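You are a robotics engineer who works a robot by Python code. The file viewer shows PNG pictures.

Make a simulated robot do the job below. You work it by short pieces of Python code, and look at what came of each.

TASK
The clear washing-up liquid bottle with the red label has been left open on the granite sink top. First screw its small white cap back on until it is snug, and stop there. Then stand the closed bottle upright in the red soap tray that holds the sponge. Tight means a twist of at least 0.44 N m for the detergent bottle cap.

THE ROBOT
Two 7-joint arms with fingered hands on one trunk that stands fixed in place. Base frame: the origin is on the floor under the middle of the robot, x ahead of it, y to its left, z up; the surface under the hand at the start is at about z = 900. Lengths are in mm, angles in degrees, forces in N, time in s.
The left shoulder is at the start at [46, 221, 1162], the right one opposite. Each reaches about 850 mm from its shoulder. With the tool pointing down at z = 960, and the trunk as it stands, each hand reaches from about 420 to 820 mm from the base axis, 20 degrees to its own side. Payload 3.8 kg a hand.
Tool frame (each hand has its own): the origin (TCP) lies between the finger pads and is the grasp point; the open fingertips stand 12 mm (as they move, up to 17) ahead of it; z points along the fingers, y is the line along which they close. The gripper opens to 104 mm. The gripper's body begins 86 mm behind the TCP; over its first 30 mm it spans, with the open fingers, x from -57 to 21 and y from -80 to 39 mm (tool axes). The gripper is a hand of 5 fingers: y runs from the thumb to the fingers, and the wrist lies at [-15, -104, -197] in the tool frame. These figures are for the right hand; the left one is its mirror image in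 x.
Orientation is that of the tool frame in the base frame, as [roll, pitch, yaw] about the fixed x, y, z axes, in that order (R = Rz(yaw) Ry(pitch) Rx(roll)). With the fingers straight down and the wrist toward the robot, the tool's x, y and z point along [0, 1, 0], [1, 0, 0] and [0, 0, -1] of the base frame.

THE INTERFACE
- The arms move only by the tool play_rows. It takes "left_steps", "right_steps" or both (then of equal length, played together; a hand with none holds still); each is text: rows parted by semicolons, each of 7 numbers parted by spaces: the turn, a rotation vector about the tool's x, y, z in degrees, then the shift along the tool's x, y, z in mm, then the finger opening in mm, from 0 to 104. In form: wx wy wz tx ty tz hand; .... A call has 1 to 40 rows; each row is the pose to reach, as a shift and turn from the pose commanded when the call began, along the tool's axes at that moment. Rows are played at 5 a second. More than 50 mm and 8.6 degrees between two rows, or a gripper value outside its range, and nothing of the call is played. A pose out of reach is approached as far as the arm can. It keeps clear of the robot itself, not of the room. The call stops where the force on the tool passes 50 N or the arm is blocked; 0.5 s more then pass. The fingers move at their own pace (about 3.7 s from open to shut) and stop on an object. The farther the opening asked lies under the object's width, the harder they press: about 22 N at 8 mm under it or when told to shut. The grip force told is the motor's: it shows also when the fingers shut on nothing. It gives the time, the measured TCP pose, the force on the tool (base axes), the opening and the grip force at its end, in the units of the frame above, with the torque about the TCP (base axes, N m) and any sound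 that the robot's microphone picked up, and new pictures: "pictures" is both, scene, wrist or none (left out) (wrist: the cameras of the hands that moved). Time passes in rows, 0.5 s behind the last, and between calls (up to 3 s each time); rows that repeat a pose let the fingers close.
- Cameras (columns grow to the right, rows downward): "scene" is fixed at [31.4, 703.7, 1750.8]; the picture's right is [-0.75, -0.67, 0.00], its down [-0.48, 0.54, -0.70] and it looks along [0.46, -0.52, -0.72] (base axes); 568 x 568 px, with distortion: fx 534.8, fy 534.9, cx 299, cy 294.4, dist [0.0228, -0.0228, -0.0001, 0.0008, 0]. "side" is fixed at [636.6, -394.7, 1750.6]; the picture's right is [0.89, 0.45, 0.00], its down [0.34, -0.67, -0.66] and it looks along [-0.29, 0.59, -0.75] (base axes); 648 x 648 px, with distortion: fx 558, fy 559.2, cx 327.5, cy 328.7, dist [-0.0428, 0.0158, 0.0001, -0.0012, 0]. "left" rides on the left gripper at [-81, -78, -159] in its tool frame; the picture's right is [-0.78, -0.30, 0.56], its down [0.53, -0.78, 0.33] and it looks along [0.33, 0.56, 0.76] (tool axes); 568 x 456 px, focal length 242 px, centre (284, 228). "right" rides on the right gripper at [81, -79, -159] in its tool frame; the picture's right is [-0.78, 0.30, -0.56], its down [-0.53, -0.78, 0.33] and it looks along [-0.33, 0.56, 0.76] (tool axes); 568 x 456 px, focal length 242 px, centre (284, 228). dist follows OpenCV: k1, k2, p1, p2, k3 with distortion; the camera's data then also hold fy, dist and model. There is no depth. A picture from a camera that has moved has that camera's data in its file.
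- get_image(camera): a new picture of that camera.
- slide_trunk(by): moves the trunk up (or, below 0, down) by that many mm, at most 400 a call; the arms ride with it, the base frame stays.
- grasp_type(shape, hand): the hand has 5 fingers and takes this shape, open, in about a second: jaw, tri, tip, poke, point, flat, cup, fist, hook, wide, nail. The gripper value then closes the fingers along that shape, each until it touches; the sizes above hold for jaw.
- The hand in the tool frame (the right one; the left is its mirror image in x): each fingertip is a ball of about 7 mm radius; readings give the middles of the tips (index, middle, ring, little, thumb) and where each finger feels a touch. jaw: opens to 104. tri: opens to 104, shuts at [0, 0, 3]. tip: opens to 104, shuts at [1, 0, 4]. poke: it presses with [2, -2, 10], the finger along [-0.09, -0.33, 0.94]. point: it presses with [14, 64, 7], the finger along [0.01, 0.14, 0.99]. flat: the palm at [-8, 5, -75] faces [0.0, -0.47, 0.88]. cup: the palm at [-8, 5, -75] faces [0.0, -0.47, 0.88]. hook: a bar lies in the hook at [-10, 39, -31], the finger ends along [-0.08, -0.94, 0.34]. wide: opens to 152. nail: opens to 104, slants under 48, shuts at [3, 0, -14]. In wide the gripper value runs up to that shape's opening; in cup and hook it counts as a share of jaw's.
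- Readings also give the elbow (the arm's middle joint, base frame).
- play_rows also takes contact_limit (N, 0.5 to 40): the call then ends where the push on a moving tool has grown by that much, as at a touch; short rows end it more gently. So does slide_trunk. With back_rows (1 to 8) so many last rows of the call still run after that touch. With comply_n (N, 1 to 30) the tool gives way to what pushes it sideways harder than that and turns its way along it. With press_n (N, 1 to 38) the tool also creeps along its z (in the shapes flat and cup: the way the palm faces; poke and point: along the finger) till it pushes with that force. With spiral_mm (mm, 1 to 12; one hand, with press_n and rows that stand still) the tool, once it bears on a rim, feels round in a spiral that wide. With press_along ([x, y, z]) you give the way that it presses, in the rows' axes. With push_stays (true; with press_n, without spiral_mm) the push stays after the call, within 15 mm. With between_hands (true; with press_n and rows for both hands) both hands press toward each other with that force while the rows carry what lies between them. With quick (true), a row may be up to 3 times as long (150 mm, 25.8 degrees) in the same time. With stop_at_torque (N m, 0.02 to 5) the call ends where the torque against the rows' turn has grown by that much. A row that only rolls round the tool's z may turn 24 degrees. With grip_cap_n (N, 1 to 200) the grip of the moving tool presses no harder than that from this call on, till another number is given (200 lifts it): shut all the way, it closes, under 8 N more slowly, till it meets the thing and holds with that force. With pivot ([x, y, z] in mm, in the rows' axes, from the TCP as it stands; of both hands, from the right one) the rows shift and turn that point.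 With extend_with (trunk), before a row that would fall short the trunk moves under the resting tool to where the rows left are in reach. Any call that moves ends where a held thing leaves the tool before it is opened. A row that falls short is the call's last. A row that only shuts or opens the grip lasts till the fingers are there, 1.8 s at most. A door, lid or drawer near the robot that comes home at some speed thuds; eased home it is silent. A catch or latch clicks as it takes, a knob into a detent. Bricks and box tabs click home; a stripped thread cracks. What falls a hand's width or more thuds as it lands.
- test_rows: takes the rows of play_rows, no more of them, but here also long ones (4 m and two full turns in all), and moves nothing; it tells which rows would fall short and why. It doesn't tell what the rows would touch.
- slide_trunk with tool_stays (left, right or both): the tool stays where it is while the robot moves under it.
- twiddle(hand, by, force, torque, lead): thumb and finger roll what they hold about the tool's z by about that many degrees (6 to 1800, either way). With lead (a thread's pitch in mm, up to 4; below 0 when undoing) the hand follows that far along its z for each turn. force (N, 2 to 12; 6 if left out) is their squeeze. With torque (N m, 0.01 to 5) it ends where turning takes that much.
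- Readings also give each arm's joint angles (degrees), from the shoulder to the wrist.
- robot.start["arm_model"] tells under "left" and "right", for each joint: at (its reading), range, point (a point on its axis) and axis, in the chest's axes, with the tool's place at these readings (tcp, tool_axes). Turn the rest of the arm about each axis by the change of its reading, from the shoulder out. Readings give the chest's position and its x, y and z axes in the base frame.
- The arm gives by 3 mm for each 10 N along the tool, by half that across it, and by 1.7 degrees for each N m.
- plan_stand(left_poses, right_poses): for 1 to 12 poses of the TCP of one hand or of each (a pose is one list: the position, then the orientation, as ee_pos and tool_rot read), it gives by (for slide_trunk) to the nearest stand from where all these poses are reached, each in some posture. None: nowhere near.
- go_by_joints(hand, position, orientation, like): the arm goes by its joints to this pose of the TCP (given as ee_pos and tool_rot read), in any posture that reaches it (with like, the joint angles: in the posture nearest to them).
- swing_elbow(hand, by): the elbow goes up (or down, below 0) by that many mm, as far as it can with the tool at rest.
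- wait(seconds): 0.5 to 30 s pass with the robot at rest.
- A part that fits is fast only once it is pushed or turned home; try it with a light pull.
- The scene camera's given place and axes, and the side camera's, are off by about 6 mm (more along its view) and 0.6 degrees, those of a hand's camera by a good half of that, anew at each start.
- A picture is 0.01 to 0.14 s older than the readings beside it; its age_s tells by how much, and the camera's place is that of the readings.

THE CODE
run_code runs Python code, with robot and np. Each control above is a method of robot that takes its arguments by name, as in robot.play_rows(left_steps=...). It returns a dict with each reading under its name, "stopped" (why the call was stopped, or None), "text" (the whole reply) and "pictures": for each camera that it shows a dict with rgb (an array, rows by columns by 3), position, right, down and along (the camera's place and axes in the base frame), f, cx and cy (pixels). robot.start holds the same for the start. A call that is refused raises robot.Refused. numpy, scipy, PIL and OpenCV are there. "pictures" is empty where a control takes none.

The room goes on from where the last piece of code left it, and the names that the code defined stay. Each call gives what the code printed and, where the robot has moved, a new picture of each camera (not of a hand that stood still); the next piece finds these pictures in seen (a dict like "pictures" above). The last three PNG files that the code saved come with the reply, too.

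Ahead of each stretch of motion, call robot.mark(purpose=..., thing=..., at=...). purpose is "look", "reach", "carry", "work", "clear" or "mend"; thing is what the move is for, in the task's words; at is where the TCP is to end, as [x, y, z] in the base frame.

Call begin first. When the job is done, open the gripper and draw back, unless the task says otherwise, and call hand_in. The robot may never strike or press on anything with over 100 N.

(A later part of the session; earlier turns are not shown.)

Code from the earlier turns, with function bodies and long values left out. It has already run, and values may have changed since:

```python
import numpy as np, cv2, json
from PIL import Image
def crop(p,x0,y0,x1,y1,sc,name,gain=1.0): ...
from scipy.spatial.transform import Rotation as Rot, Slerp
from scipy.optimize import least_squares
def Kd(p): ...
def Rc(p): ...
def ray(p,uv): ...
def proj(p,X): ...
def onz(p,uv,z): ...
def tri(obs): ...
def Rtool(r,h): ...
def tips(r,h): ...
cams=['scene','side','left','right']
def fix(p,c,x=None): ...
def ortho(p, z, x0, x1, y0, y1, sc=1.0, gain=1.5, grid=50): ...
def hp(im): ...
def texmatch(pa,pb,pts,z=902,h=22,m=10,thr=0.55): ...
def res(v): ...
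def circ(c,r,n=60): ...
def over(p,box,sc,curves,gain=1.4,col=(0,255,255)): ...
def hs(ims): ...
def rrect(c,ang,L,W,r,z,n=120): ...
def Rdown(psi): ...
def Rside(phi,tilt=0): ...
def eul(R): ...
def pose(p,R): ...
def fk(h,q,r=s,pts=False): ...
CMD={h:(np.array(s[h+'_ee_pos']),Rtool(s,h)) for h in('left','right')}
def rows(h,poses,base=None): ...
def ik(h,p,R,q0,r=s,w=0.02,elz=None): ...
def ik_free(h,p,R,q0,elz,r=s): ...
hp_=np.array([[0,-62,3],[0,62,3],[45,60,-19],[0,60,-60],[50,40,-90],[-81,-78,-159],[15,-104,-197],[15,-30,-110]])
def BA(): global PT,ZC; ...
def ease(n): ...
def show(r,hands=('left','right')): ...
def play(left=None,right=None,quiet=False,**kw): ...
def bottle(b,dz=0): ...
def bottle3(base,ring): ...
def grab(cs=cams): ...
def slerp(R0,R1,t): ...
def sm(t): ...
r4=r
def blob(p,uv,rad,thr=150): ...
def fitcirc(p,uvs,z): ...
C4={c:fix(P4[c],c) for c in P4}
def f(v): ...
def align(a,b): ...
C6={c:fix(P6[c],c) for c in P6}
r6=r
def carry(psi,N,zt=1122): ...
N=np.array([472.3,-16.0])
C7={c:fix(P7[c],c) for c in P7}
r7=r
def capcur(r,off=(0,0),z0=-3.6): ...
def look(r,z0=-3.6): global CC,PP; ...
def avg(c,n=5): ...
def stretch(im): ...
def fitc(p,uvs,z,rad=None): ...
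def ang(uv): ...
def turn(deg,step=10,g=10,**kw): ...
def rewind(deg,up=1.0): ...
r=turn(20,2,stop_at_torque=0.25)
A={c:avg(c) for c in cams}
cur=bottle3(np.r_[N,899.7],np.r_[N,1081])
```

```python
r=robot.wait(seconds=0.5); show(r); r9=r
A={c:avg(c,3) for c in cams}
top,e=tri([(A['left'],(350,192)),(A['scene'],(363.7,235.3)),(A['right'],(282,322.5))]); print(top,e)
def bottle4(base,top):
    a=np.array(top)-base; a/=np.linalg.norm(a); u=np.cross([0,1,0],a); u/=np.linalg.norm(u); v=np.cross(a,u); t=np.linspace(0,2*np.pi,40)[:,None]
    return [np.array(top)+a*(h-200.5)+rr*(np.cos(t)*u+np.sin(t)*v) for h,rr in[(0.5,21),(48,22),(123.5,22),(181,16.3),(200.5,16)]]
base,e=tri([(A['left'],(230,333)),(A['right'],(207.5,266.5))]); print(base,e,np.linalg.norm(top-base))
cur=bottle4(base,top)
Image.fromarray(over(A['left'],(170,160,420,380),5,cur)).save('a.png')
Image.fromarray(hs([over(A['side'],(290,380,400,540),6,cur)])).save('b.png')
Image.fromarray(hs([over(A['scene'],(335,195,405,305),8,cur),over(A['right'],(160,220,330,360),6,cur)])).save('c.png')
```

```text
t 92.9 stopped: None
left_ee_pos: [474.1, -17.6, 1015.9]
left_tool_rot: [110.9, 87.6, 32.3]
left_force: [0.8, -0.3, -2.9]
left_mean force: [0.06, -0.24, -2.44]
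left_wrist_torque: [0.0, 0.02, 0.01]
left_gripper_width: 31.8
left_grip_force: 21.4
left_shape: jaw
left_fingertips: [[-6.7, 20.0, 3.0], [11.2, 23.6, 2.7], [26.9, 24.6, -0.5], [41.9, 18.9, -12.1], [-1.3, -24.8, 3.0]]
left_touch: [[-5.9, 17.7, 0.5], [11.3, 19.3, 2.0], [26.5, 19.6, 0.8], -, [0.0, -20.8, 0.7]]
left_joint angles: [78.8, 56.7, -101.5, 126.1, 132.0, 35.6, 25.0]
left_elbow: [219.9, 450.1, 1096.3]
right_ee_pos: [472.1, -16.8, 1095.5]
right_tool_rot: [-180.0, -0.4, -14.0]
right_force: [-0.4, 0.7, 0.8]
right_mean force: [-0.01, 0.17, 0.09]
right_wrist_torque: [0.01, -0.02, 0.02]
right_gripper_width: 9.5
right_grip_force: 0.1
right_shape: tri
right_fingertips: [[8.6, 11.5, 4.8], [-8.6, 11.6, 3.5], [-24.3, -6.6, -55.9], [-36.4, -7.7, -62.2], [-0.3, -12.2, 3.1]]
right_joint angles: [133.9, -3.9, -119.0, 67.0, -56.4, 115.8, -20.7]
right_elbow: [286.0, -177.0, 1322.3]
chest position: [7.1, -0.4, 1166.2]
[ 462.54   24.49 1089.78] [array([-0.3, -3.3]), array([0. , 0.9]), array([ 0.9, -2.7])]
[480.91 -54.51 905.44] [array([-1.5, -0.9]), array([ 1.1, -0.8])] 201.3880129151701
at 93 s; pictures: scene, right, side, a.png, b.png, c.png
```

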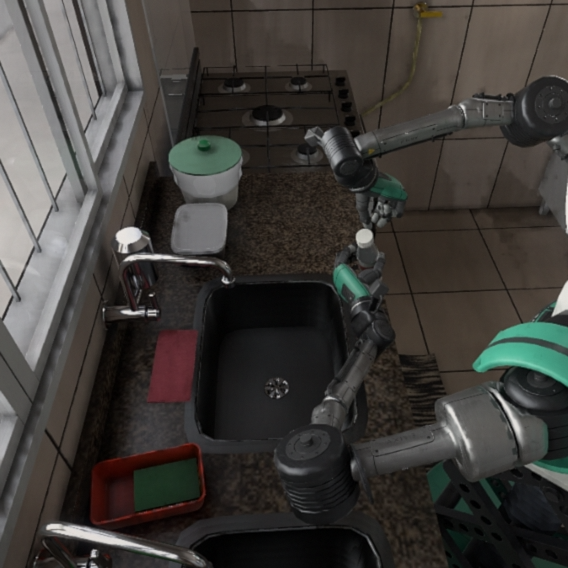

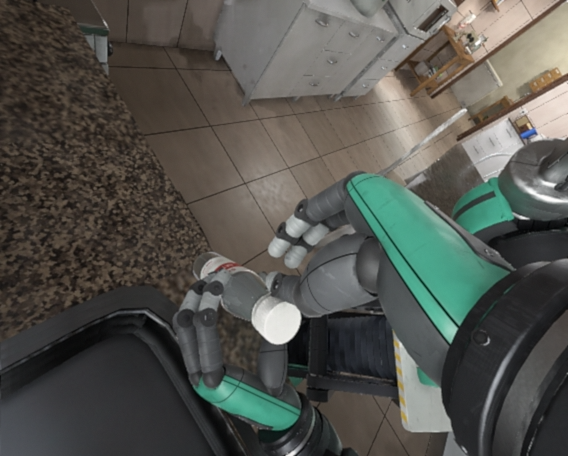

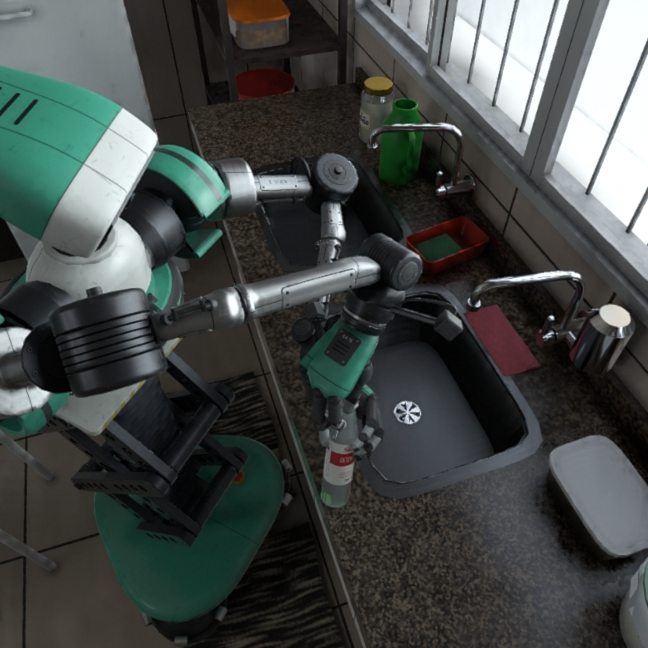

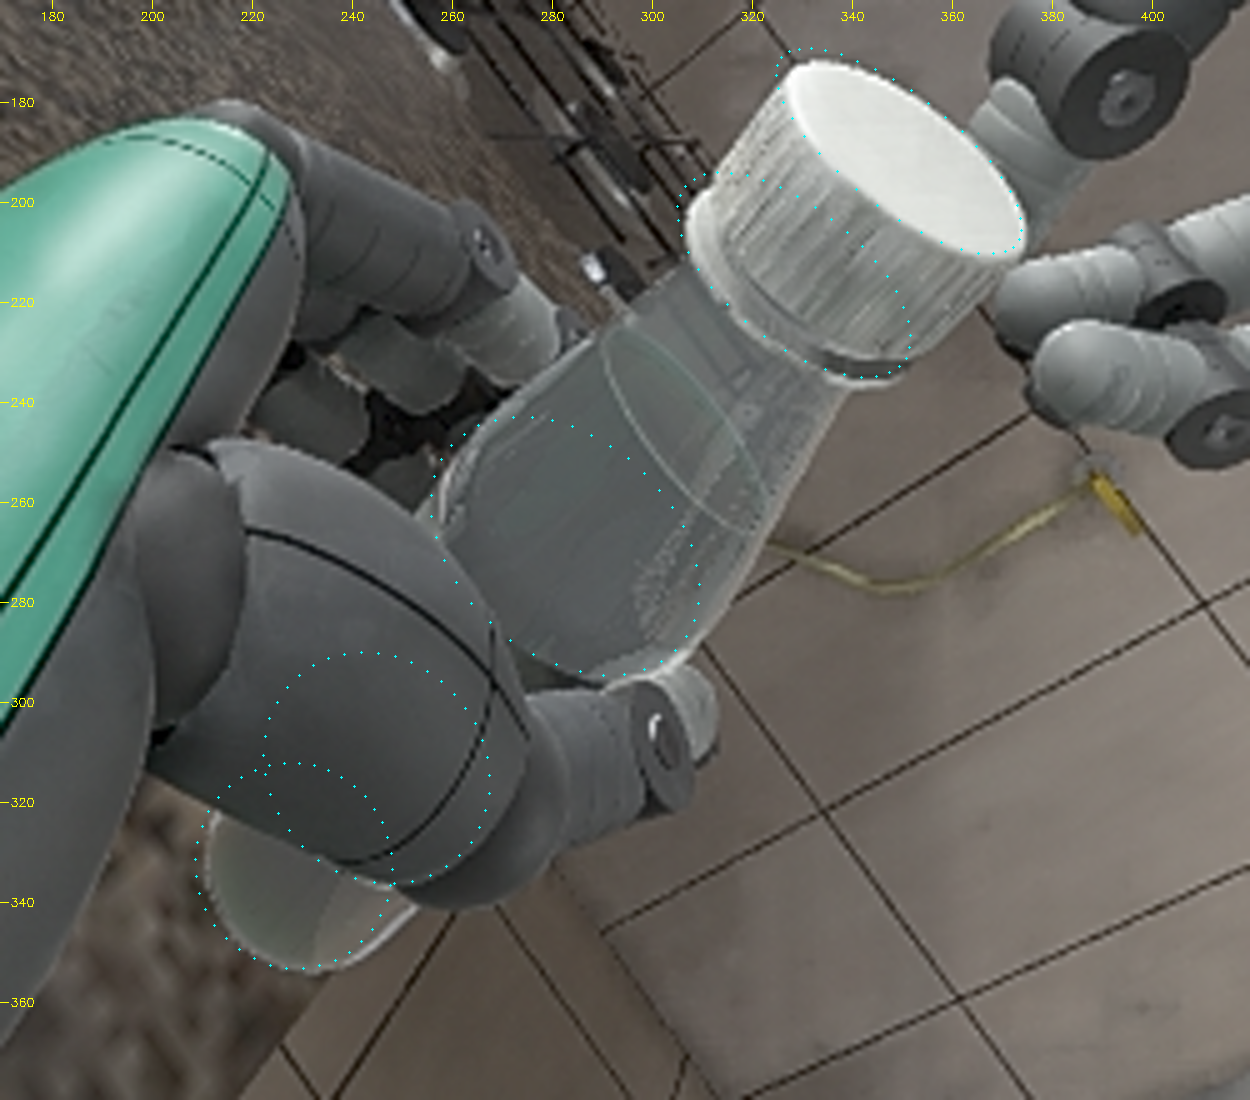

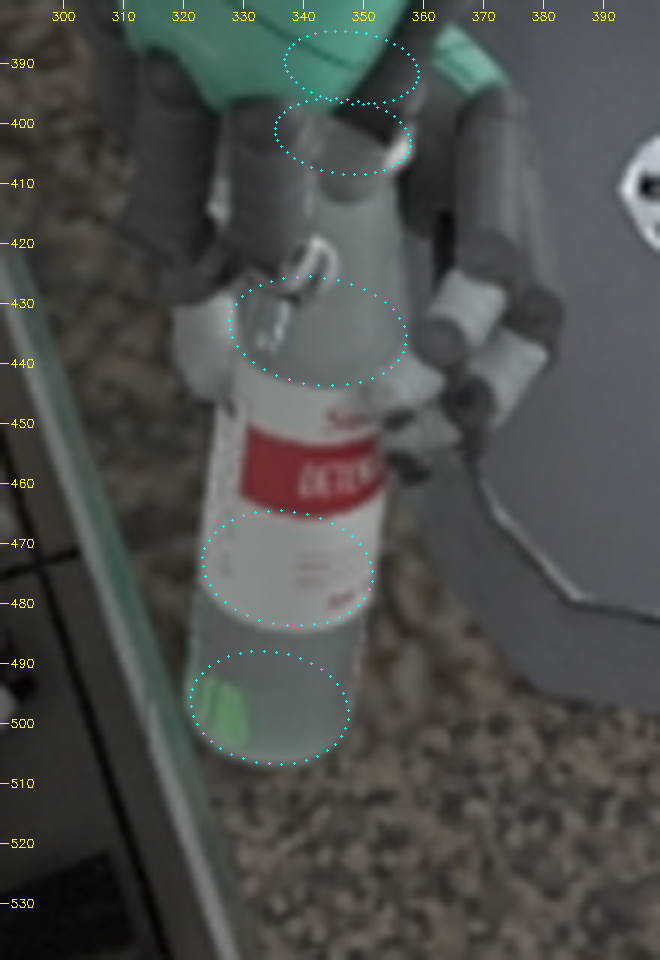

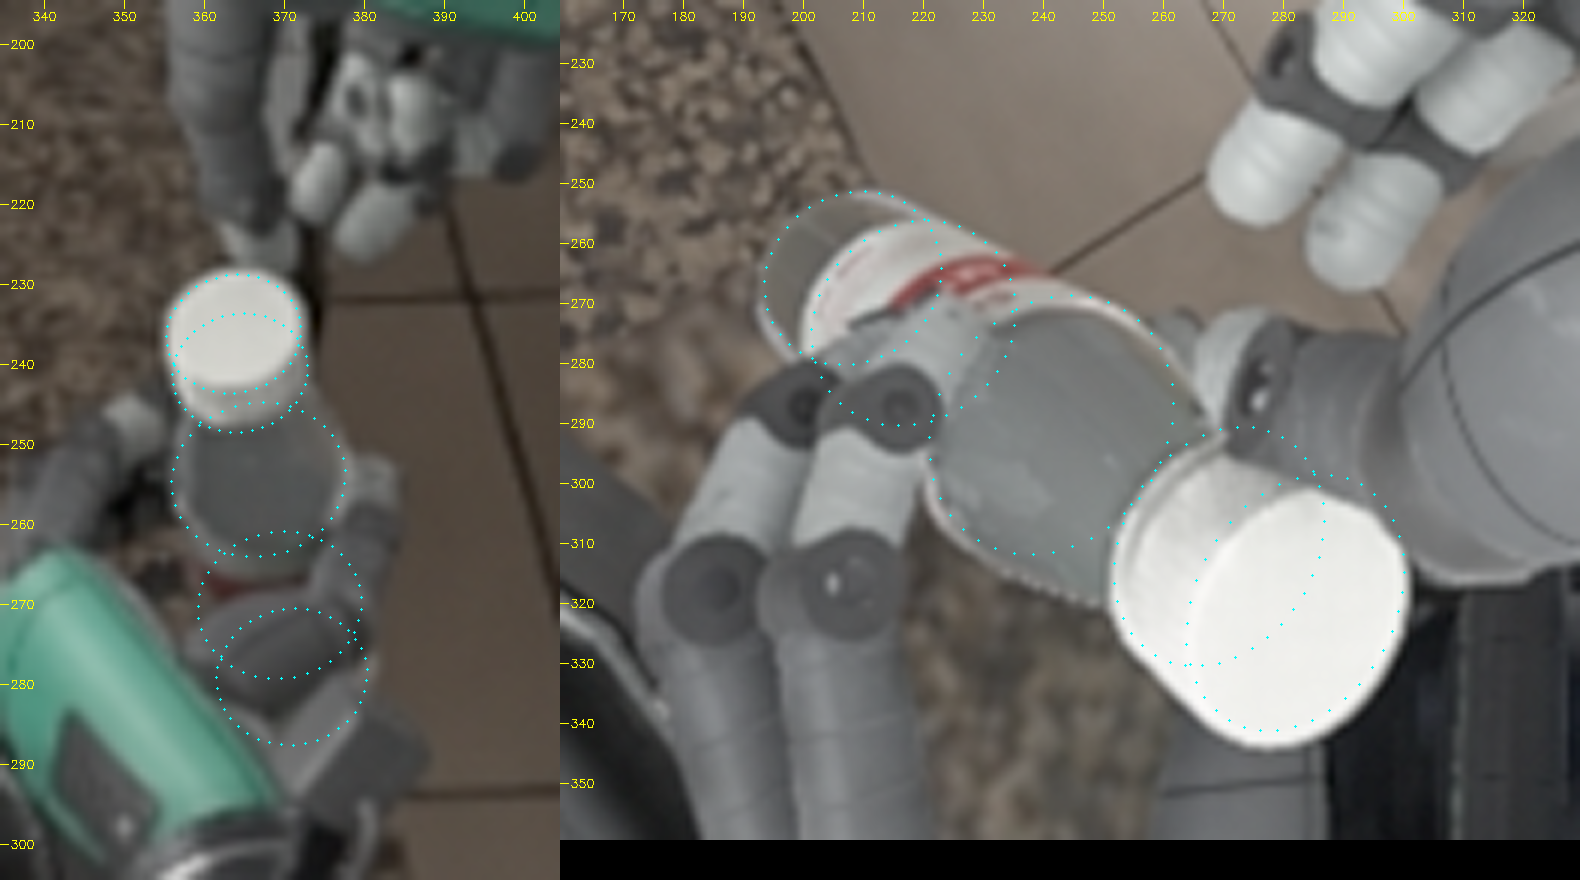

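```python
def toolview(p,r,h,x,sc=4,yr=(-110,90),zr=(-150,40)):
    R=Rtool(r,h); t=np.array(r[h+'_ee_pos']); q=dict(p)
    # fake world: X=tool z, Y=tool y, Z=-tool x
    M=np.array([R[:,2],R[:,1],-R[:,0]])
    q['position']=M@(p['position']-t); q['right'],q['down'],q['along']=[M@p[k] for k in('right','down','along')]
    return ortho(q,-x,zr[0],zr[1],yr[0],yr[1],sc,grid=20)
Image.fromarray(hs([toolview(C7['right'],r7,'left',-8),toolview(C6['side'],r6,'left',-8)])).save('a.png')
Image.fromarray(hs([toolview(A['right'],r9,'left',-8),toolview(C4['left'],r4,'right',8)])).save('b.png')
Image.fromarray(crop(A['left'],330,60,568,300,4,None,1.5)).save('c.png')
```

```text
at 93 s; pictures: a.png, b.png, c.png
```

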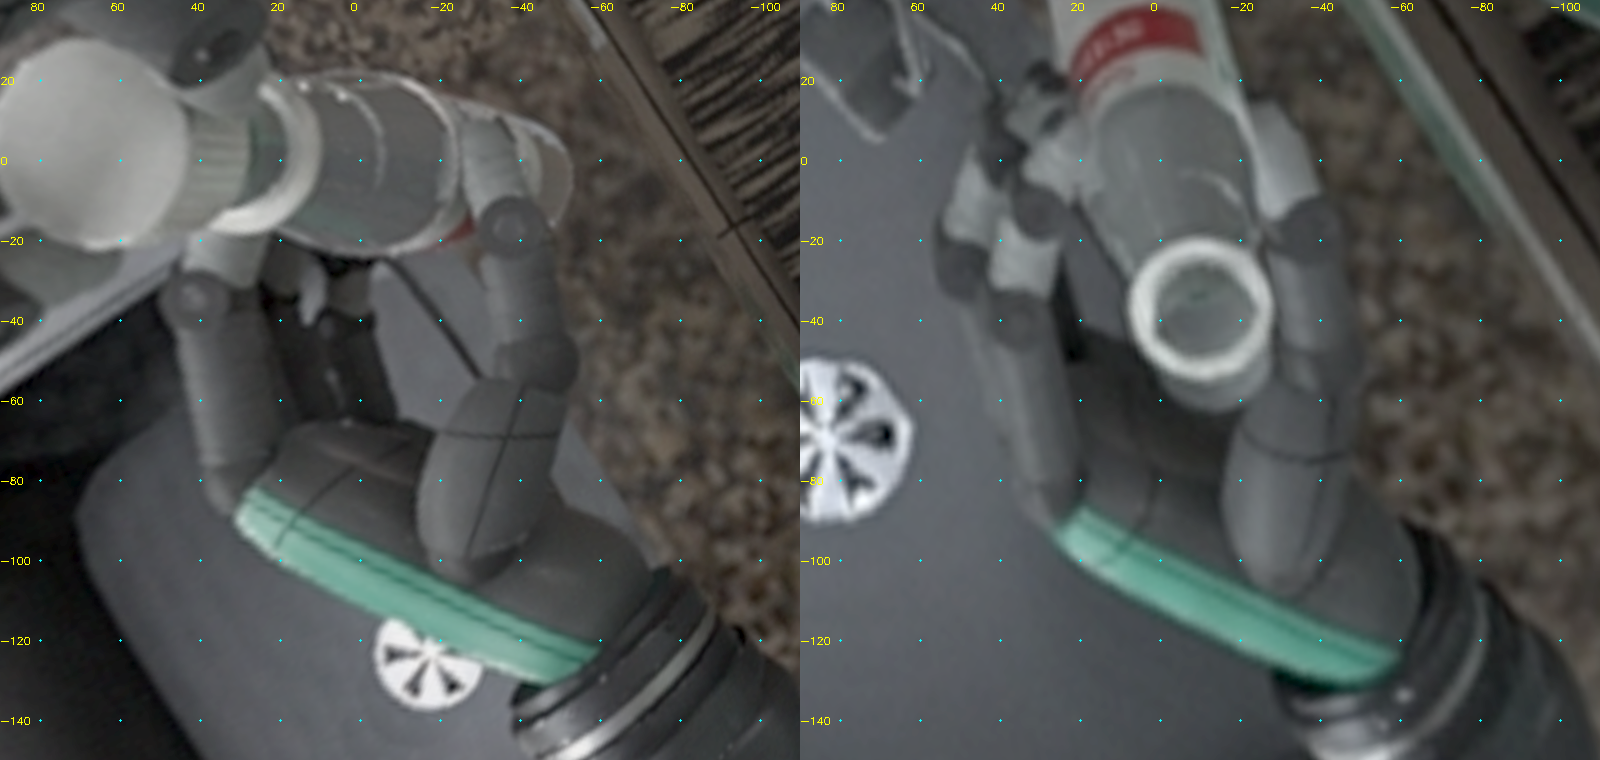

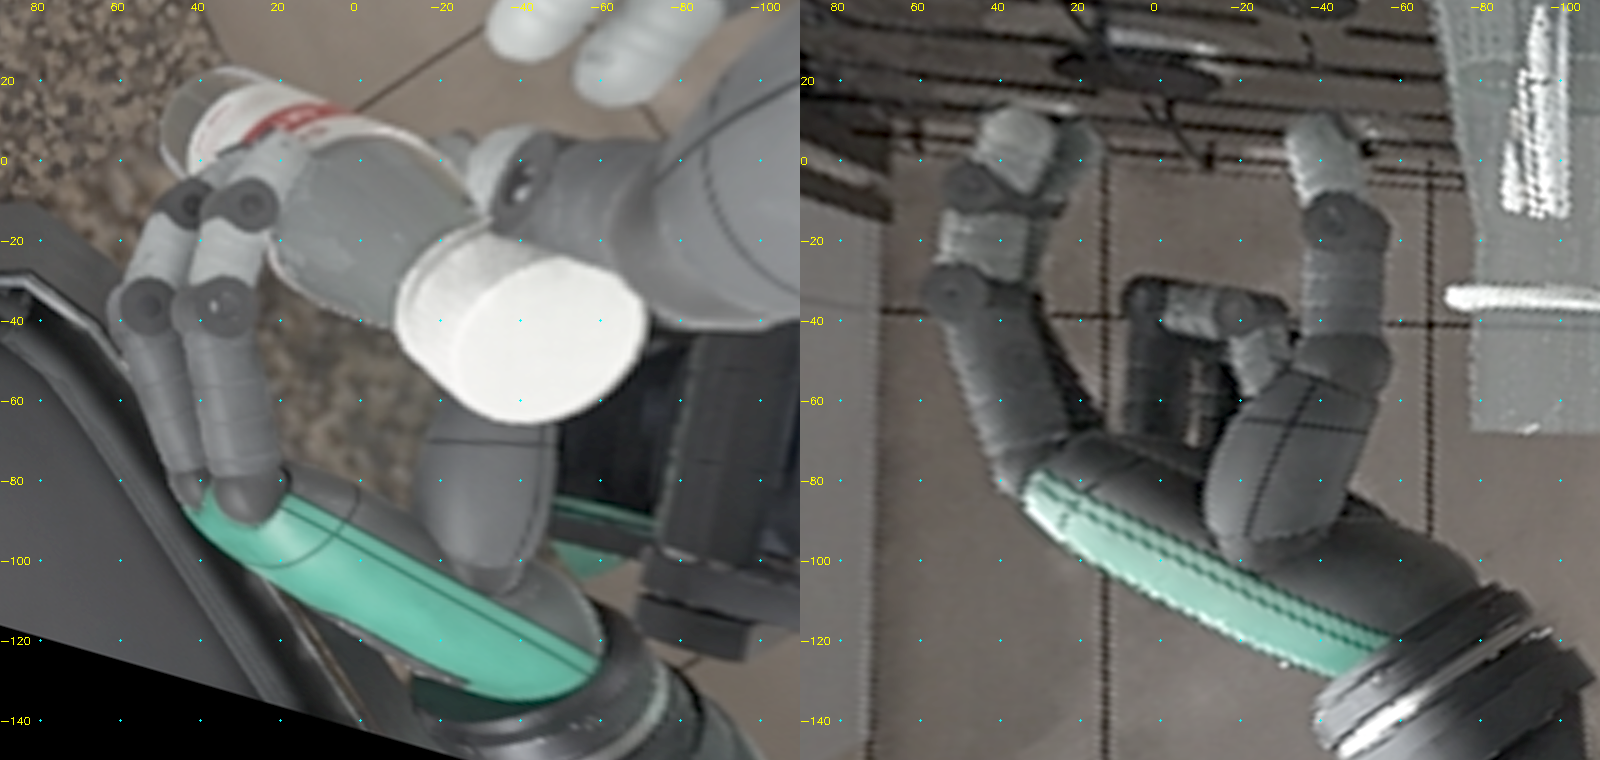

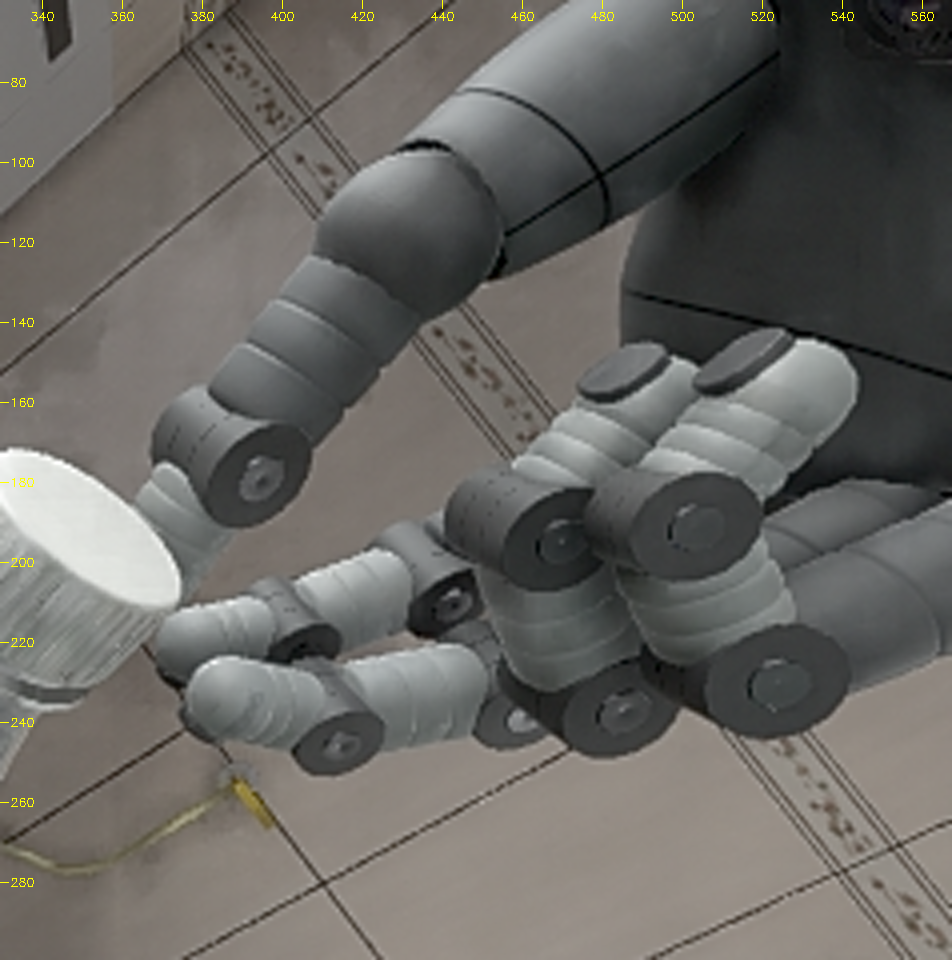

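```python
def Rr(phi,beta=80): return Rdown(phi)@Rot.from_euler('y',beta,degrees=True).as_matrix()
print(Rr(105))
N2=np.array([492.,-37.])
for phi in (120,105,90,75,60):
    q,e,o=ik('right',np.r_[N2,1092],Rr(phi),[100,45,-115,115,-40,-50,-150],r9,w=0.001,elz=1190); print(phi,q.round(0),round(e,2),o[3].round(0),o[5].round(0))
UP=np.array([485,-75,1165.])
qa,e,o=ik('right',UP,Rdown(25),r9['right_joint angles'],r9); print(qa.round(0),e)
PRE_R=np.r_[N2,1092]-110*Rr(108)[:,2]
qb,e,o=ik('right',PRE_R,Rr(108),[100,45,-115,115,-40,-50,-150],r9,w=0.001,elz=1200); print(PRE_R,qb.round(0),e,o[3])
hpr=hp_*[-1,1,1]
for t in np.linspace(0,1,11):
    p,R,o=fk('right',qa*(1-t)+qb*t,r9,True); W=p+hpr@R.T
    print(round(t,1),p.round(0),'bottle',np.linalg.norm(W[:,None]-np.linspace([*N2,900],[*N2,1100],30),axis=2).min().round(0),'lcam',np.linalg.norm(W-[385,70,1150],axis=1).min().round(0))
```

```text
[[-0.04  0.97 -0.25]
 [ 0.17  0.26  0.95]
 [ 0.98  0.   -0.17]]
120 [  72.   54.  -66.   97.  -30.   46. -171.] 0.59 [ 227. -442. 1092.] [ 500. -260. 1112.]
105 [  83.   64.  -81.  111.  -24.   22. -171.] 0.4 [ 196. -472. 1127.] [ 442. -254. 1112.]
90 [ 115.   67. -118.  124.  -64.   -6. -123.] 0.0 [ 183. -480. 1190.] [ 388. -234. 1111.]
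75 [ 116.   66. -120.  134.  -13.  -29. -171.] 0.02 [ 185. -479. 1193.] [ 340. -200. 1111.]
60 [ 118.   59. -121.  140.   -5.  -56. -171.] 0.1 [ 215. -457. 1208.] [ 303. -155. 1111.]
[ 146.   13. -115.   87.  -73.  106.  -57.] 0.006298019991028632
[ 525.48 -140.03 1111.1 ] [  70.   66.  -60.   95.  -27.   46. -171.] 0.5421857025715968 [ 180.31 -477.21 1107.79]
0.0 [ 485.  -75. 1165.] bottle 73.0 lcam 116.0
0.1 [ 469.  -46. 1127.] bottle 58.0 lcam 84.0
0.2 [ 453.  -22. 1106.] bottle 18.0 lcam 64.0
0.3 [ 440.   -4. 1099.] bottle 22.0 lcam 58.0
0.4 [ 435.    4. 1101.] bottle 24.0 lcam 65.0
0.5 [ 438.    3. 1108.] bottle 19.0 lcam 82.0
0.6 [ 448.   -9. 1115.] bottle 12.0 lcam 105.0
0.7 [ 465.  -30. 1120.] bottle 19.0 lcam 134.0
0.8 [ 485.  -60. 1121.] bottle 42.0 lcam 167.0
0.9 [ 506.  -97. 1118.] bottle 74.0 lcam 203.0
1.0 [ 525. -140. 1111.] bottle 123.0 lcam 243.0
at 93 s; pictures: none, as the robot has not moved
```

```python
def ik_f(h,p,R,q0,elz,r):
    def f(q):
        a,b,o=fk(h,q,r,True)
        return np.r_[a-p,Rot.from_matrix(b@R.T).as_rotvec(degrees=True)*4,(o[3][2]-elz)*0.3]
    so=least_squares(f,q0); return so.x,np.linalg.norm(so.fun[:6])
for beta in (75,85):
  for phi in (150,135,120,105):
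    print(beta,phi,[ik_f('right',np.r_[N2,1092],Rr(phi,beta),[72,54,-66,97,-30,46,-171],ez,r9)[0].round(0).tolist() for ez in (980,1040,1100)])
for beta in (80,90):
  for phi in (80,65,50):
    print(beta,phi,[ik_f('right',np.r_[N2,1092],Rr(phi,beta),[116,66,-120,134,-13,-29,-171],ez,r9)[0].round(0).tolist() for ez in (1200,1260,1320)])
```

```text
75 150 [[60.0, 0.0, 0.0, 64.0, -91.0, 115.0, -165.0], [67.0, 19.0, -32.0, 62.0, -60.0, 98.0, -171.0], [81.0, 31.0, -66.0, 62.0, -32.0, 87.0, -182.0]]
75 135 [[52.0, 16.0, -13.0, 81.0, -79.0, 93.0, -157.0], [63.0, 36.0, -42.0, 81.0, -51.0, 74.0, -166.0], [79.0, 44.0, -68.0, 81.0, -30.0, 66.0, -177.0]]
75 120 [[46.0, 32.0, -22.0, 97.0, -74.0, 69.0, -149.0], [57.0, 46.0, -42.0, 97.0, -55.0, 55.0, -157.0], [75.0, 55.0, -67.0, 97.0, -35.0, 46.0, -168.0]]
75 105 [[39.0, 40.0, -22.0, 112.0, -85.0, 52.0, -134.0], [50.0, 54.0, -39.0, 112.0, -70.0, 38.0, -139.0], [70.0, 62.0, -64.0, 112.0, -52.0, 27.0, -149.0]]
85 150 [[58.0, 0.0, 0.0, 61.0, -85.0, 113.0, -161.0], [67.0, 22.0, -39.0, 59.0, -48.0, 95.0, -170.0], [82.0, 31.0, -74.0, 59.0, -19.0, 87.0, -182.0]]
85 135 [[51.0, 21.0, -20.0, 79.0, -65.0, 85.0, -158.0], [63.0, 37.0, -48.0, 79.0, -39.0, 71.0, -169.0], [80.0, 44.0, -75.0, 79.0, -17.0, 65.0, -181.0]]
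85 120 [[44.0, 35.0, -26.0, 96.0, -62.0, 61.0, -153.0], [57.0, 48.0, -47.0, 96.0, -40.0, 50.0, -164.0], [76.0, 55.0, -73.0, 96.0, -18.0, 44.0, -179.0]]
85 105 [[36.0, 43.0, -25.0, 111.0, -72.0, 42.0, -141.0], [49.0, 56.0, -44.0, 111.0, -52.0, 30.0, -152.0], [71.0, 63.0, -70.0, 111.0, -23.0, 23.0, -173.0]]
80 80 [[120.0, 66.0, -124.0, 131.0, -21.0, -21.0, -163.0], [139.0, 57.0, -145.0, 131.0, -38.0, -27.0, -137.0], [150.0, 44.0, -159.0, 131.0, -46.0, -36.0, -117.0]]
80 65 [[117.0, 62.0, -120.0, 139.0, -7.0, -46.0, -172.0], [135.0, 54.0, -139.0, 139.0, -12.0, -48.0, -157.0], [148.0, 42.0, -152.0, 139.0, -16.0, -52.0, -140.0]]
80 50 [[112.0, 52.0, -115.0, 141.0, -1.0, -74.0, -172.0], [128.0, 45.0, -130.0, 141.0, 2.0, -74.0, -160.0], [141.0, 35.0, -142.0, 141.0, 5.0, -73.0, -146.0]]
90 80 [[119.0, 63.0, -130.0, 129.0, -50.0, -30.0, -132.0], [136.0, 53.0, -149.0, 129.0, -53.0, -39.0, -118.0], [146.0, 38.0, -162.0, 129.0, -53.0, -51.0, -105.0]]
90 65 [[116.0, 59.0, -127.0, 137.0, -27.0, -52.0, -152.0], [133.0, 49.0, -144.0, 137.0, -28.0, -57.0, -139.0], [143.0, 35.0, -156.0, 137.0, -27.0, -64.0, -124.0]]
90 50 [[112.0, 49.0, -123.0, 139.0, -15.0, -78.0, -158.0], [127.0, 40.0, -136.0, 139.0, -11.0, -80.0, -146.0], [139.0, 28.0, -147.0, 139.0, -5.0, -82.0, -131.0]]
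at 93 s; pictures: none, as the robot has not moved
```

```python
CMD['left']=(np.array([474.3,-17.5,1016.0]),Rtool(r9,'left')); CMD['right']=(np.array([472.3,-16.8,1095.5]),Rtool(r9,'right'))
def resample(fn,n,wp=0.12):
    ts=np.linspace(0,1,301); Q=[fn(t) for t in ts]
    d=np.r_[0,np.cumsum([np.hypot(np.degrees(Rot.from_matrix(a[1].T@b[1]).magnitude()),wp*np.linalg.norm(a[0]-b[0])) for a,b in zip(Q,Q[1:])])]
    v=np.ones(n); v[:2]=[.4,.8]; v[-2:]=[.75,.35]; u=np.cumsum(v)/v.sum()*d[-1]
    return [fn(t) for t in np.interp(u,d,ts)]
PHR=122
PRE_R=np.r_[N2,1100]-115*Rr(PHR)[:,2]
p0=CMD['right'][0]
def fr(t):
    c1=p0+[0,-40,75]; c2=PRE_R+[-20,10,70]
    p=(1-t)**3*p0+3*(1-t)**2*t*c1+3*(1-t)*t*t*c2+t**3*PRE_R
    return p,Rr(-14+(PHR+14)*sm(t/.85),80*sm((t-.3)/.7)),(10 if t<.12 else 70)
pr=resample(fr,26)
axb=(top-base)/np.linalg.norm(top-base); Q=align(axb,[0,0,1])
pL,RLa=CMD['left']; RLb=Q@RLa
pLb=np.r_[N2,906]-Q@(base-pL); print(pLb)
pl=[]
for i in range(1,27):
    t=sm((i-7)/16); lift=8*sm((i-3)/5)
    pl.append((pL+(pLb-[0,0,8]-pL)*t+[0,0,lift],slerp(RLa,RLb,t),15))
bl=RLa.T@(base-pL); tl=RLa.T@(top-pL)
for a,b in zip(pl,pr):
    bb=a[0]+a[1]@bl; tt=a[0]+a[1]@tl; u=(tt-bb)/201
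    W=b[0]+hpr@b[1].T
    print(round(bb[2]-21*np.hypot(*u[:2]),1),b[0].round(0),np.linalg.norm(np.vstack([W[2:],b[0]+b[1]@[0,-b[2]/2-7,3]])-tt,axis=1).min().round(0),end=' | ')
ext=[(np.r_[N2,1092],Rr(a),50) for a in (PHR,PHR-10,PHR-20,PHR-30)]
print(robot.test_rows(left_steps=rows('left',pl+[pl[-1]]*4),right_steps=rows('right',pr+ext))['text'])
```

```text
[ 496.19  -46.46 1022.32]
897.0 [ 473.  -25. 1109.] 43.0 | 897.0 [ 475.  -33. 1121.] 36.0 | 897.0 [ 477.  -40. 1130.] 45.0 | 897.8 [ 480.  -46. 1136.] 52.0 | 899.8 [ 482.  -51. 1141.] 58.0 | 902.2 [ 485.  -56. 1146.] 64.0 | 904.1 [ 488.  -61. 1150.] 70.0 | 904.9 [ 490.  -65. 1153.] 76.0 | 904.6 [ 493.  -70. 1155.] 82.0 | 904.2 [ 496.  -74. 1158.] 86.0 | 903.8 [ 499.  -78. 1159.] 90.0 | 903.4 [ 501.  -82. 1161.] 93.0 | 903.1 [ 504.  -85. 1162.] 95.0 | 902.9 [ 507.  -89. 1163.] 97.0 | 902.9 [ 510.  -93. 1163.] 99.0 | 903.1 [ 513.  -96. 1163.] 100.0 | 903.5 [ 516. -100. 1163.] 101.0 | 903.9 [ 519. -103. 1163.] 102.0 | 904.5 [ 522. -107. 1162.] 103.0 | 905.0 [ 525. -110. 1160.] 105.0 | 905.5 [ 529. -114. 1158.] 107.0 | 905.9 [ 533. -118. 1155.] 109.0 | 906.0 [ 537. -122. 1150.] 113.0 | 906.0 [ 543. -127. 1143.] 115.0 | 906.0 [ 548. -130. 1132.] 117.0 | 906.0 [ 552. -133. 1120.] 119.0 | every row is in reach
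left fingertips at the last pose, as now bent (base frame): [[517.0, -48.0, 1025.0], [518.0, -40.0, 1011.0], [518.0, -31.0, 998.0], [510.0, -15.0, 989.0], [471.0, -54.0, 1020.0]]
right fingertips at the last pose, as now bent (base frame): [[504.0, -31.0, 1099.0], [504.0, -34.0, 1082.0], [487.0, -96.0, 1076.0], [486.0, -104.0, 1067.0], [479.0, -34.0, 1091.0]]
at 96 s; pictures: scene, side
```

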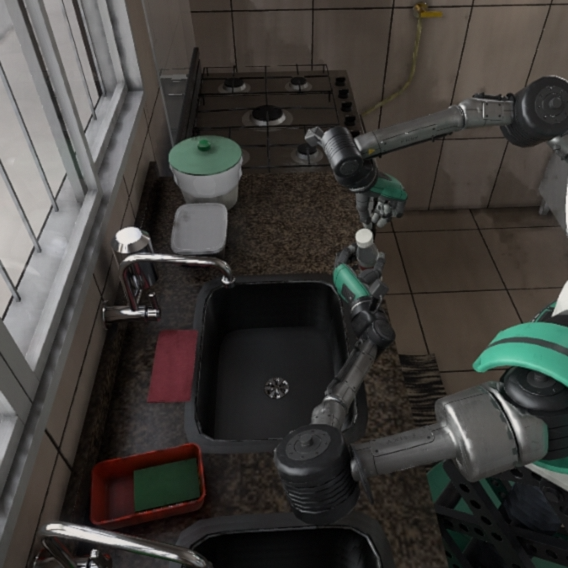

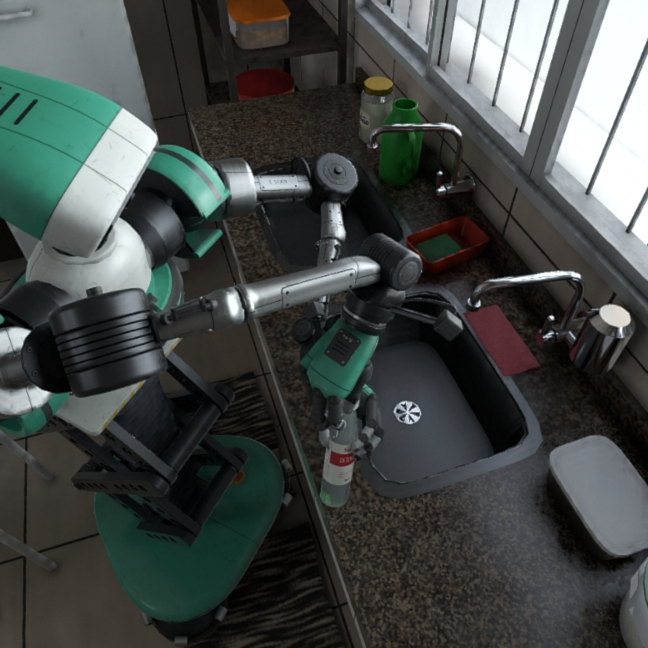

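```python
pr=[(p,R,10 if i<2 else 104) for i,(p,R,g) in enumerate(pr)]
robot.mark(purpose='mend',thing='washing-up liquid bottle',at=[float(a) for a in pLb])
r=play(left=pl,right=pr); r10=r
A={c:avg(c,3) for c in cams}
cur=bottle4(np.r_[N2,907],np.r_[N2,1107.5])
Image.fromarray(over(A['left'],(170,160,420,380),5,cur)).save('a.png')
Image.fromarray(hs([over(A['side'],(305,400,400,525),7,cur),over(A['scene'],(335,190,405,300),8,cur)])).save('b.png')
Image.fromarray(over(A['right'],(180,220,400,440),4,cur)).save('c.png')
```

```text
t 97.0 stopped: stopped in row 2 (right hand): the held thing left the tool; the commanded pose is now the measured one
left_ee_pos: [472.9, -18.0, 1017.0]
left_tool_rot: [110.9, 87.6, 32.3]
left_force: [0.1, 0.2, -1.2]
left_wrist_torque: [0.03, 0.01, 0.02]
left_gripper_width: 31.4
left_grip_force: 22.2
left_shape: jaw
left_fingertips: [[-5.0, 20.7, 4.3], [11.2, 23.6, 2.7], [26.9, 24.6, -0.5], [41.9, 18.9, -12.1], [-0.6, -24.6, 3.0]]
left_touch: [[-3.6, 17.8, -0.2], [10.3, 19.3, 1.9], [26.1, 20.3, 1.0], -, [0.7, -21.4, 1.3]]
left_joint angles: [78.6, 56.5, -101.6, 125.9, 131.6, 35.6, 25.4]
left_elbow: [219.1, 452.8, 1102.2]
right_ee_pos: [472.8, -23.4, 1109.4]
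right_tool_rot: [-179.7, -0.1, -11.4]
right_force: [-0.4, -0.6, -0.3]
right_wrist_torque: [0.01, -0.02, 0.0]
right_gripper_width: 9.5
right_grip_force: 0.1
right_shape: tri
right_fingertips: [[8.6, 11.5, 4.8], [-8.6, 11.6, 3.5], [-24.3, -6.6, -55.9], [-36.4, -7.7, -62.2], [-0.3, -12.2, 3.1]]
right_joint angles: [136.6, -3.4, -120.7, 67.9, -55.5, 114.8, -24.9]
right_elbow: [281.9, -178.7, 1333.7]
left joints allow a turn about the tool's z of: [280.0, -20.0]
right joints allow a turn about the tool's z of: [20.0, -150.0]
chest position: [5.1, -1.5, 1168.8]
stopped in row 2 (right hand): the held thing left the tool; the commanded pose is now the measured one
at 97 s; pictures: scene, right, side, a.png, b.png, c.png
```

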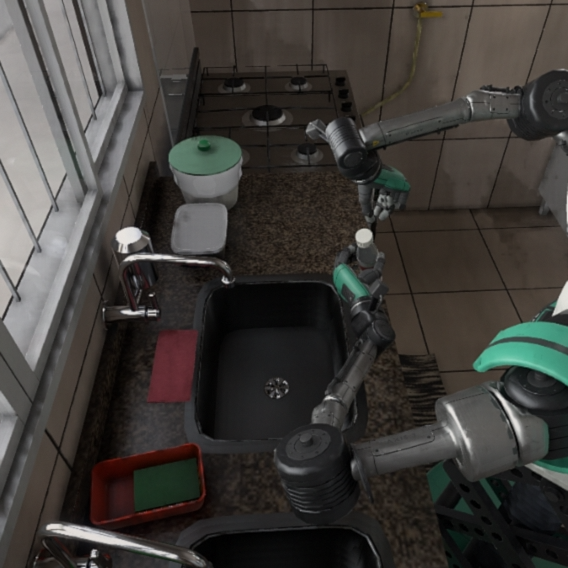

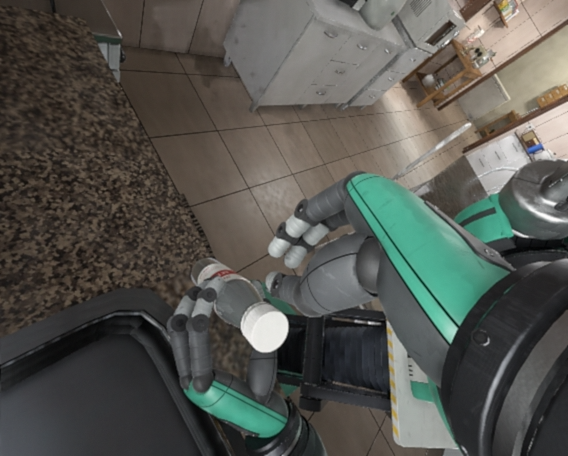

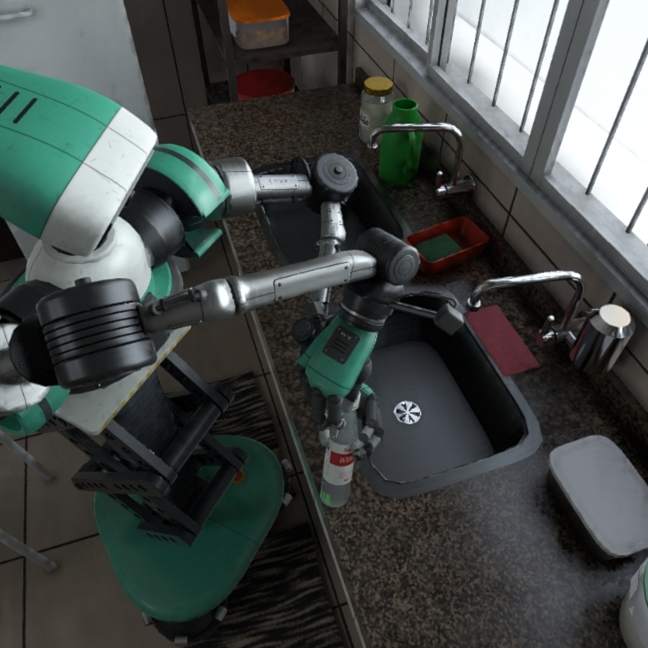

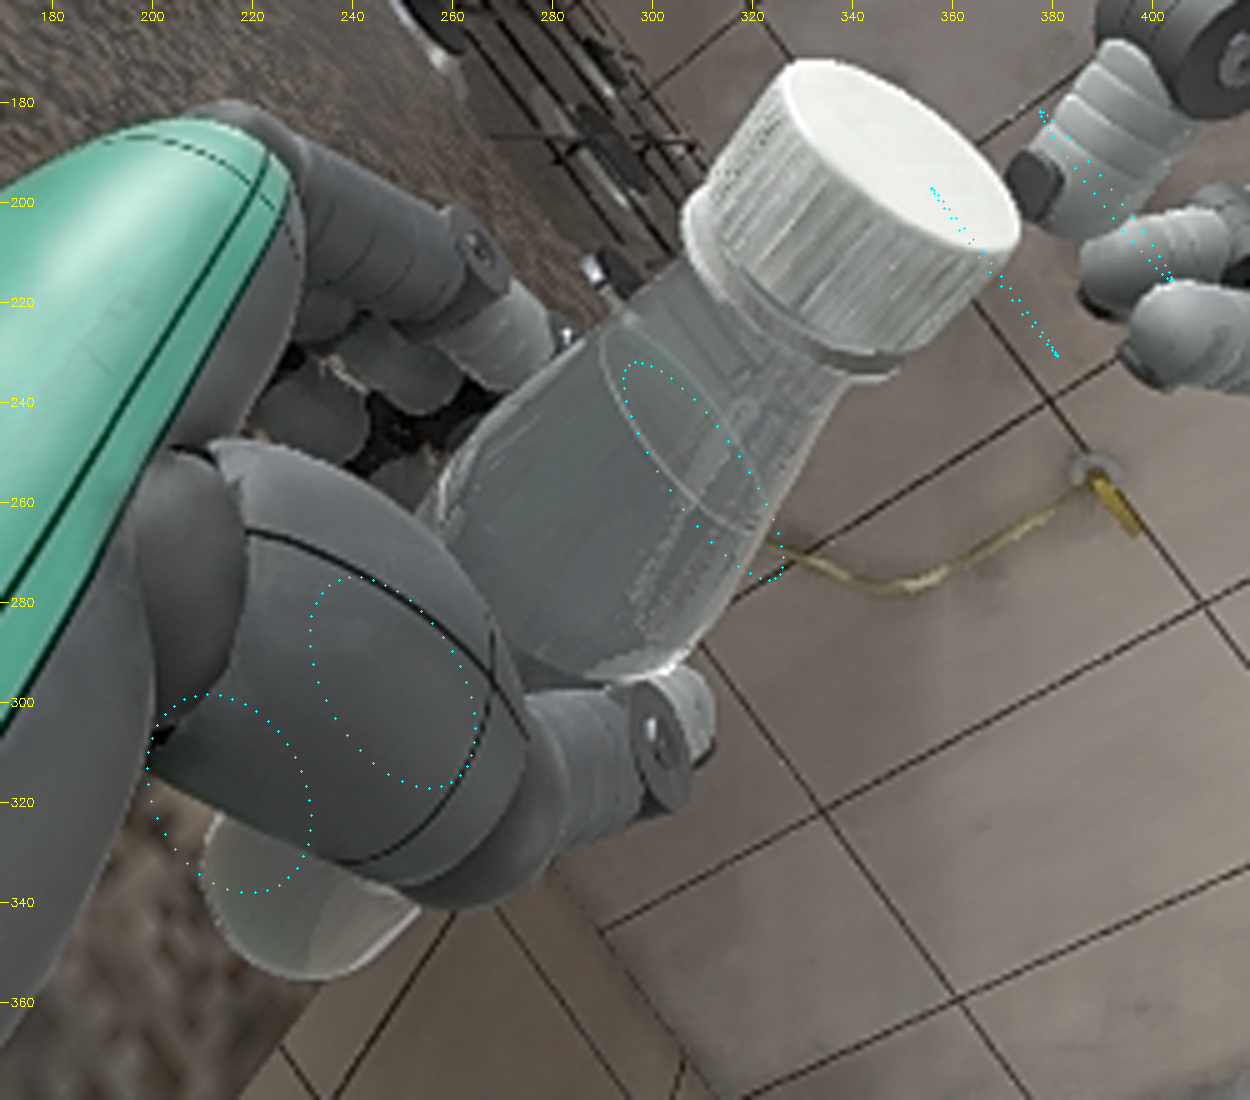

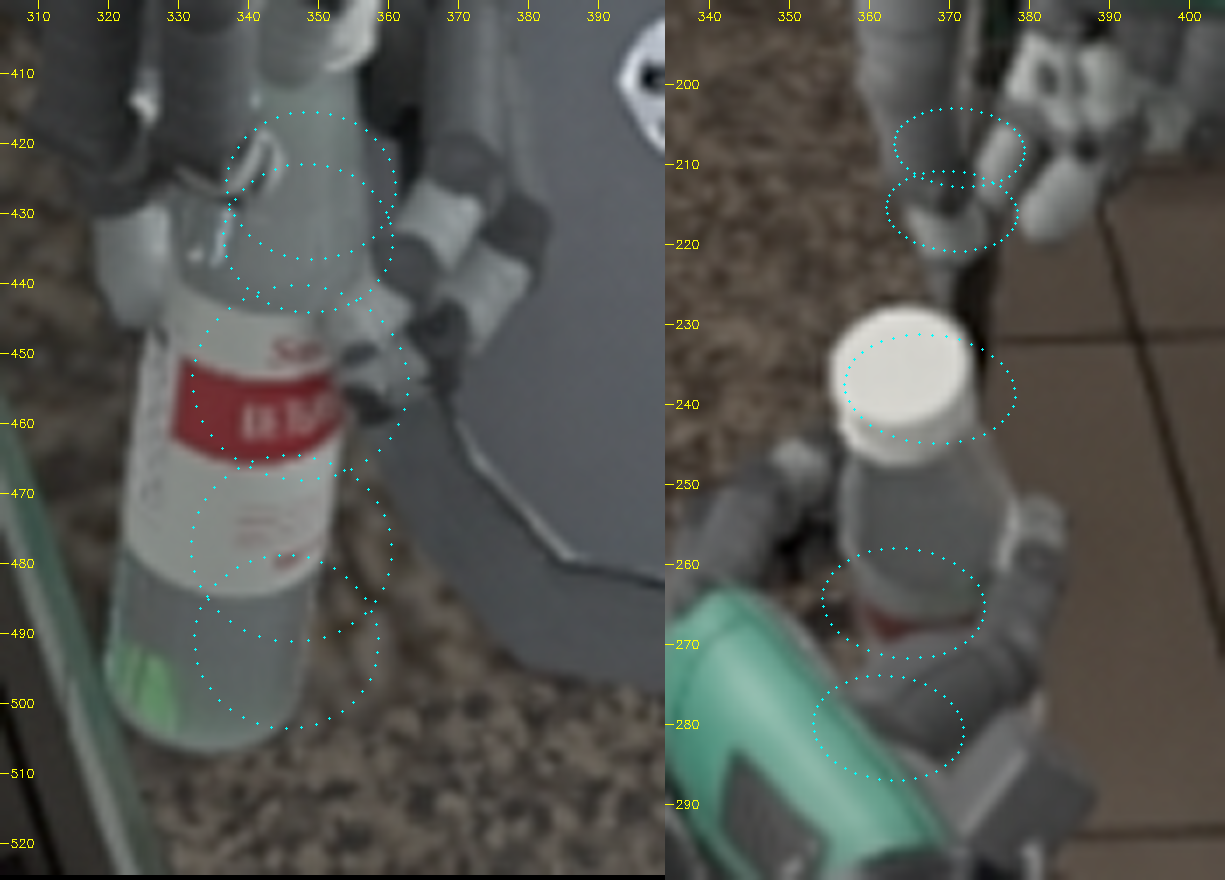

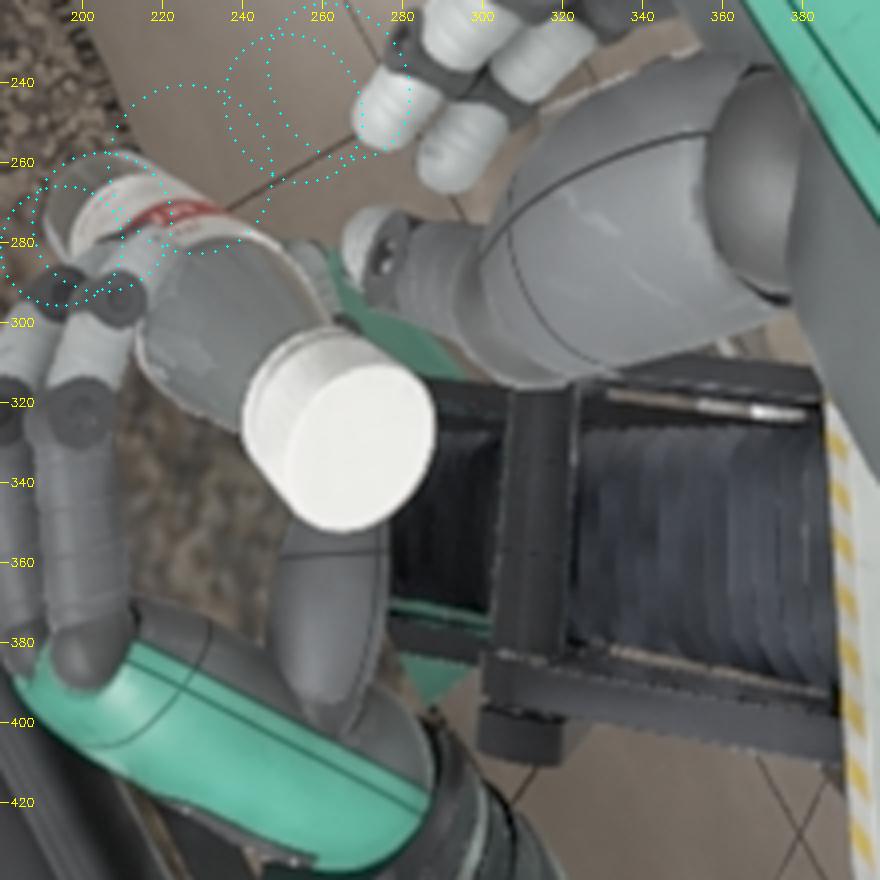

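```python
CMD['left']=(np.array([473.6,-17.7,1016.5]),RLa)
pr2=[(p,R,104) for p,R,g in pr[1:]]
r=play(left=pl[1:],right=pr2); r10=r
A={c:avg(c,3) for c in cams}
cur=bottle4(np.r_[N2,907],np.r_[N2,1107.5])
Image.fromarray(over(A['left'],(170,160,420,380),5,cur)).save('a.png')
Image.fromarray(hs([over(A['side'],(305,400,400,525),7,cur),over(A['scene'],(335,190,405,300),8,cur)])).save('b.png')
Image.fromarray(over(A['right'],(180,220,400,440),4,cur)).save('c.png')
```

```text
t 105.9 stopped: None
left_ee_pos: [496.2, -46.2, 1021.7]
left_tool_rot: [176.5, 65.6, 97.7]
left_force: [0.1, 0.2, -1.3]
left_wrist_torque: [-0.01, -0.01, -0.03]
left_gripper_width: 31.5
left_grip_force: 21.9
left_shape: jaw
left_fingertips: [[-5.5, 20.6, 3.1], [11.2, 23.6, 2.7], [28.2, 24.1, -0.8], [41.9, 18.9, -12.1], [-1.1, -24.3, 3.2]]
left_touch: [[-4.4, 18.2, -1.2], [11.2, 19.1, 2.5], [26.2, 20.5, 1.0], -, [-0.5, -20.1, 1.1]]
left_joint angles: [138.5, 24.6, -146.6, 125.8, 164.1, 40.5, 37.3]
left_elbow: [262.6, 327.0, 1321.0]
right_ee_pos: [554.3, -133.6, 1117.3]
right_tool_rot: [-178.1, -80.2, 120.3]
right_force: [-0.2, -0.3, -0.4]
right_wrist_torque: [0.02, -0.02, 0.02]
right_gripper_width: 103.8
right_grip_force: 0.0
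right_shape: tri
right_fingertips: [[9.5, 58.2, 2.9], [-9.1, 58.8, 4.1], [-24.3, -6.6, -55.9], [-36.4, -7.7, -62.2], [-0.1, -59.2, 1.6]]
right_joint angles: [73.9, 47.4, -55.8, 70.1, -32.7, 70.4, -172.4]
right_elbow: [252.4, -421.2, 1091.9]
left joints allow a turn about the tool's z of: [290.0, 0.0]
right joints allow a turn about the tool's z of: [90.0, 0.0]
chest position: [6.6, 0.0, 1167.5]
at 106 s; pictures: scene, right, left, side, a.png, b.png, c.png
```

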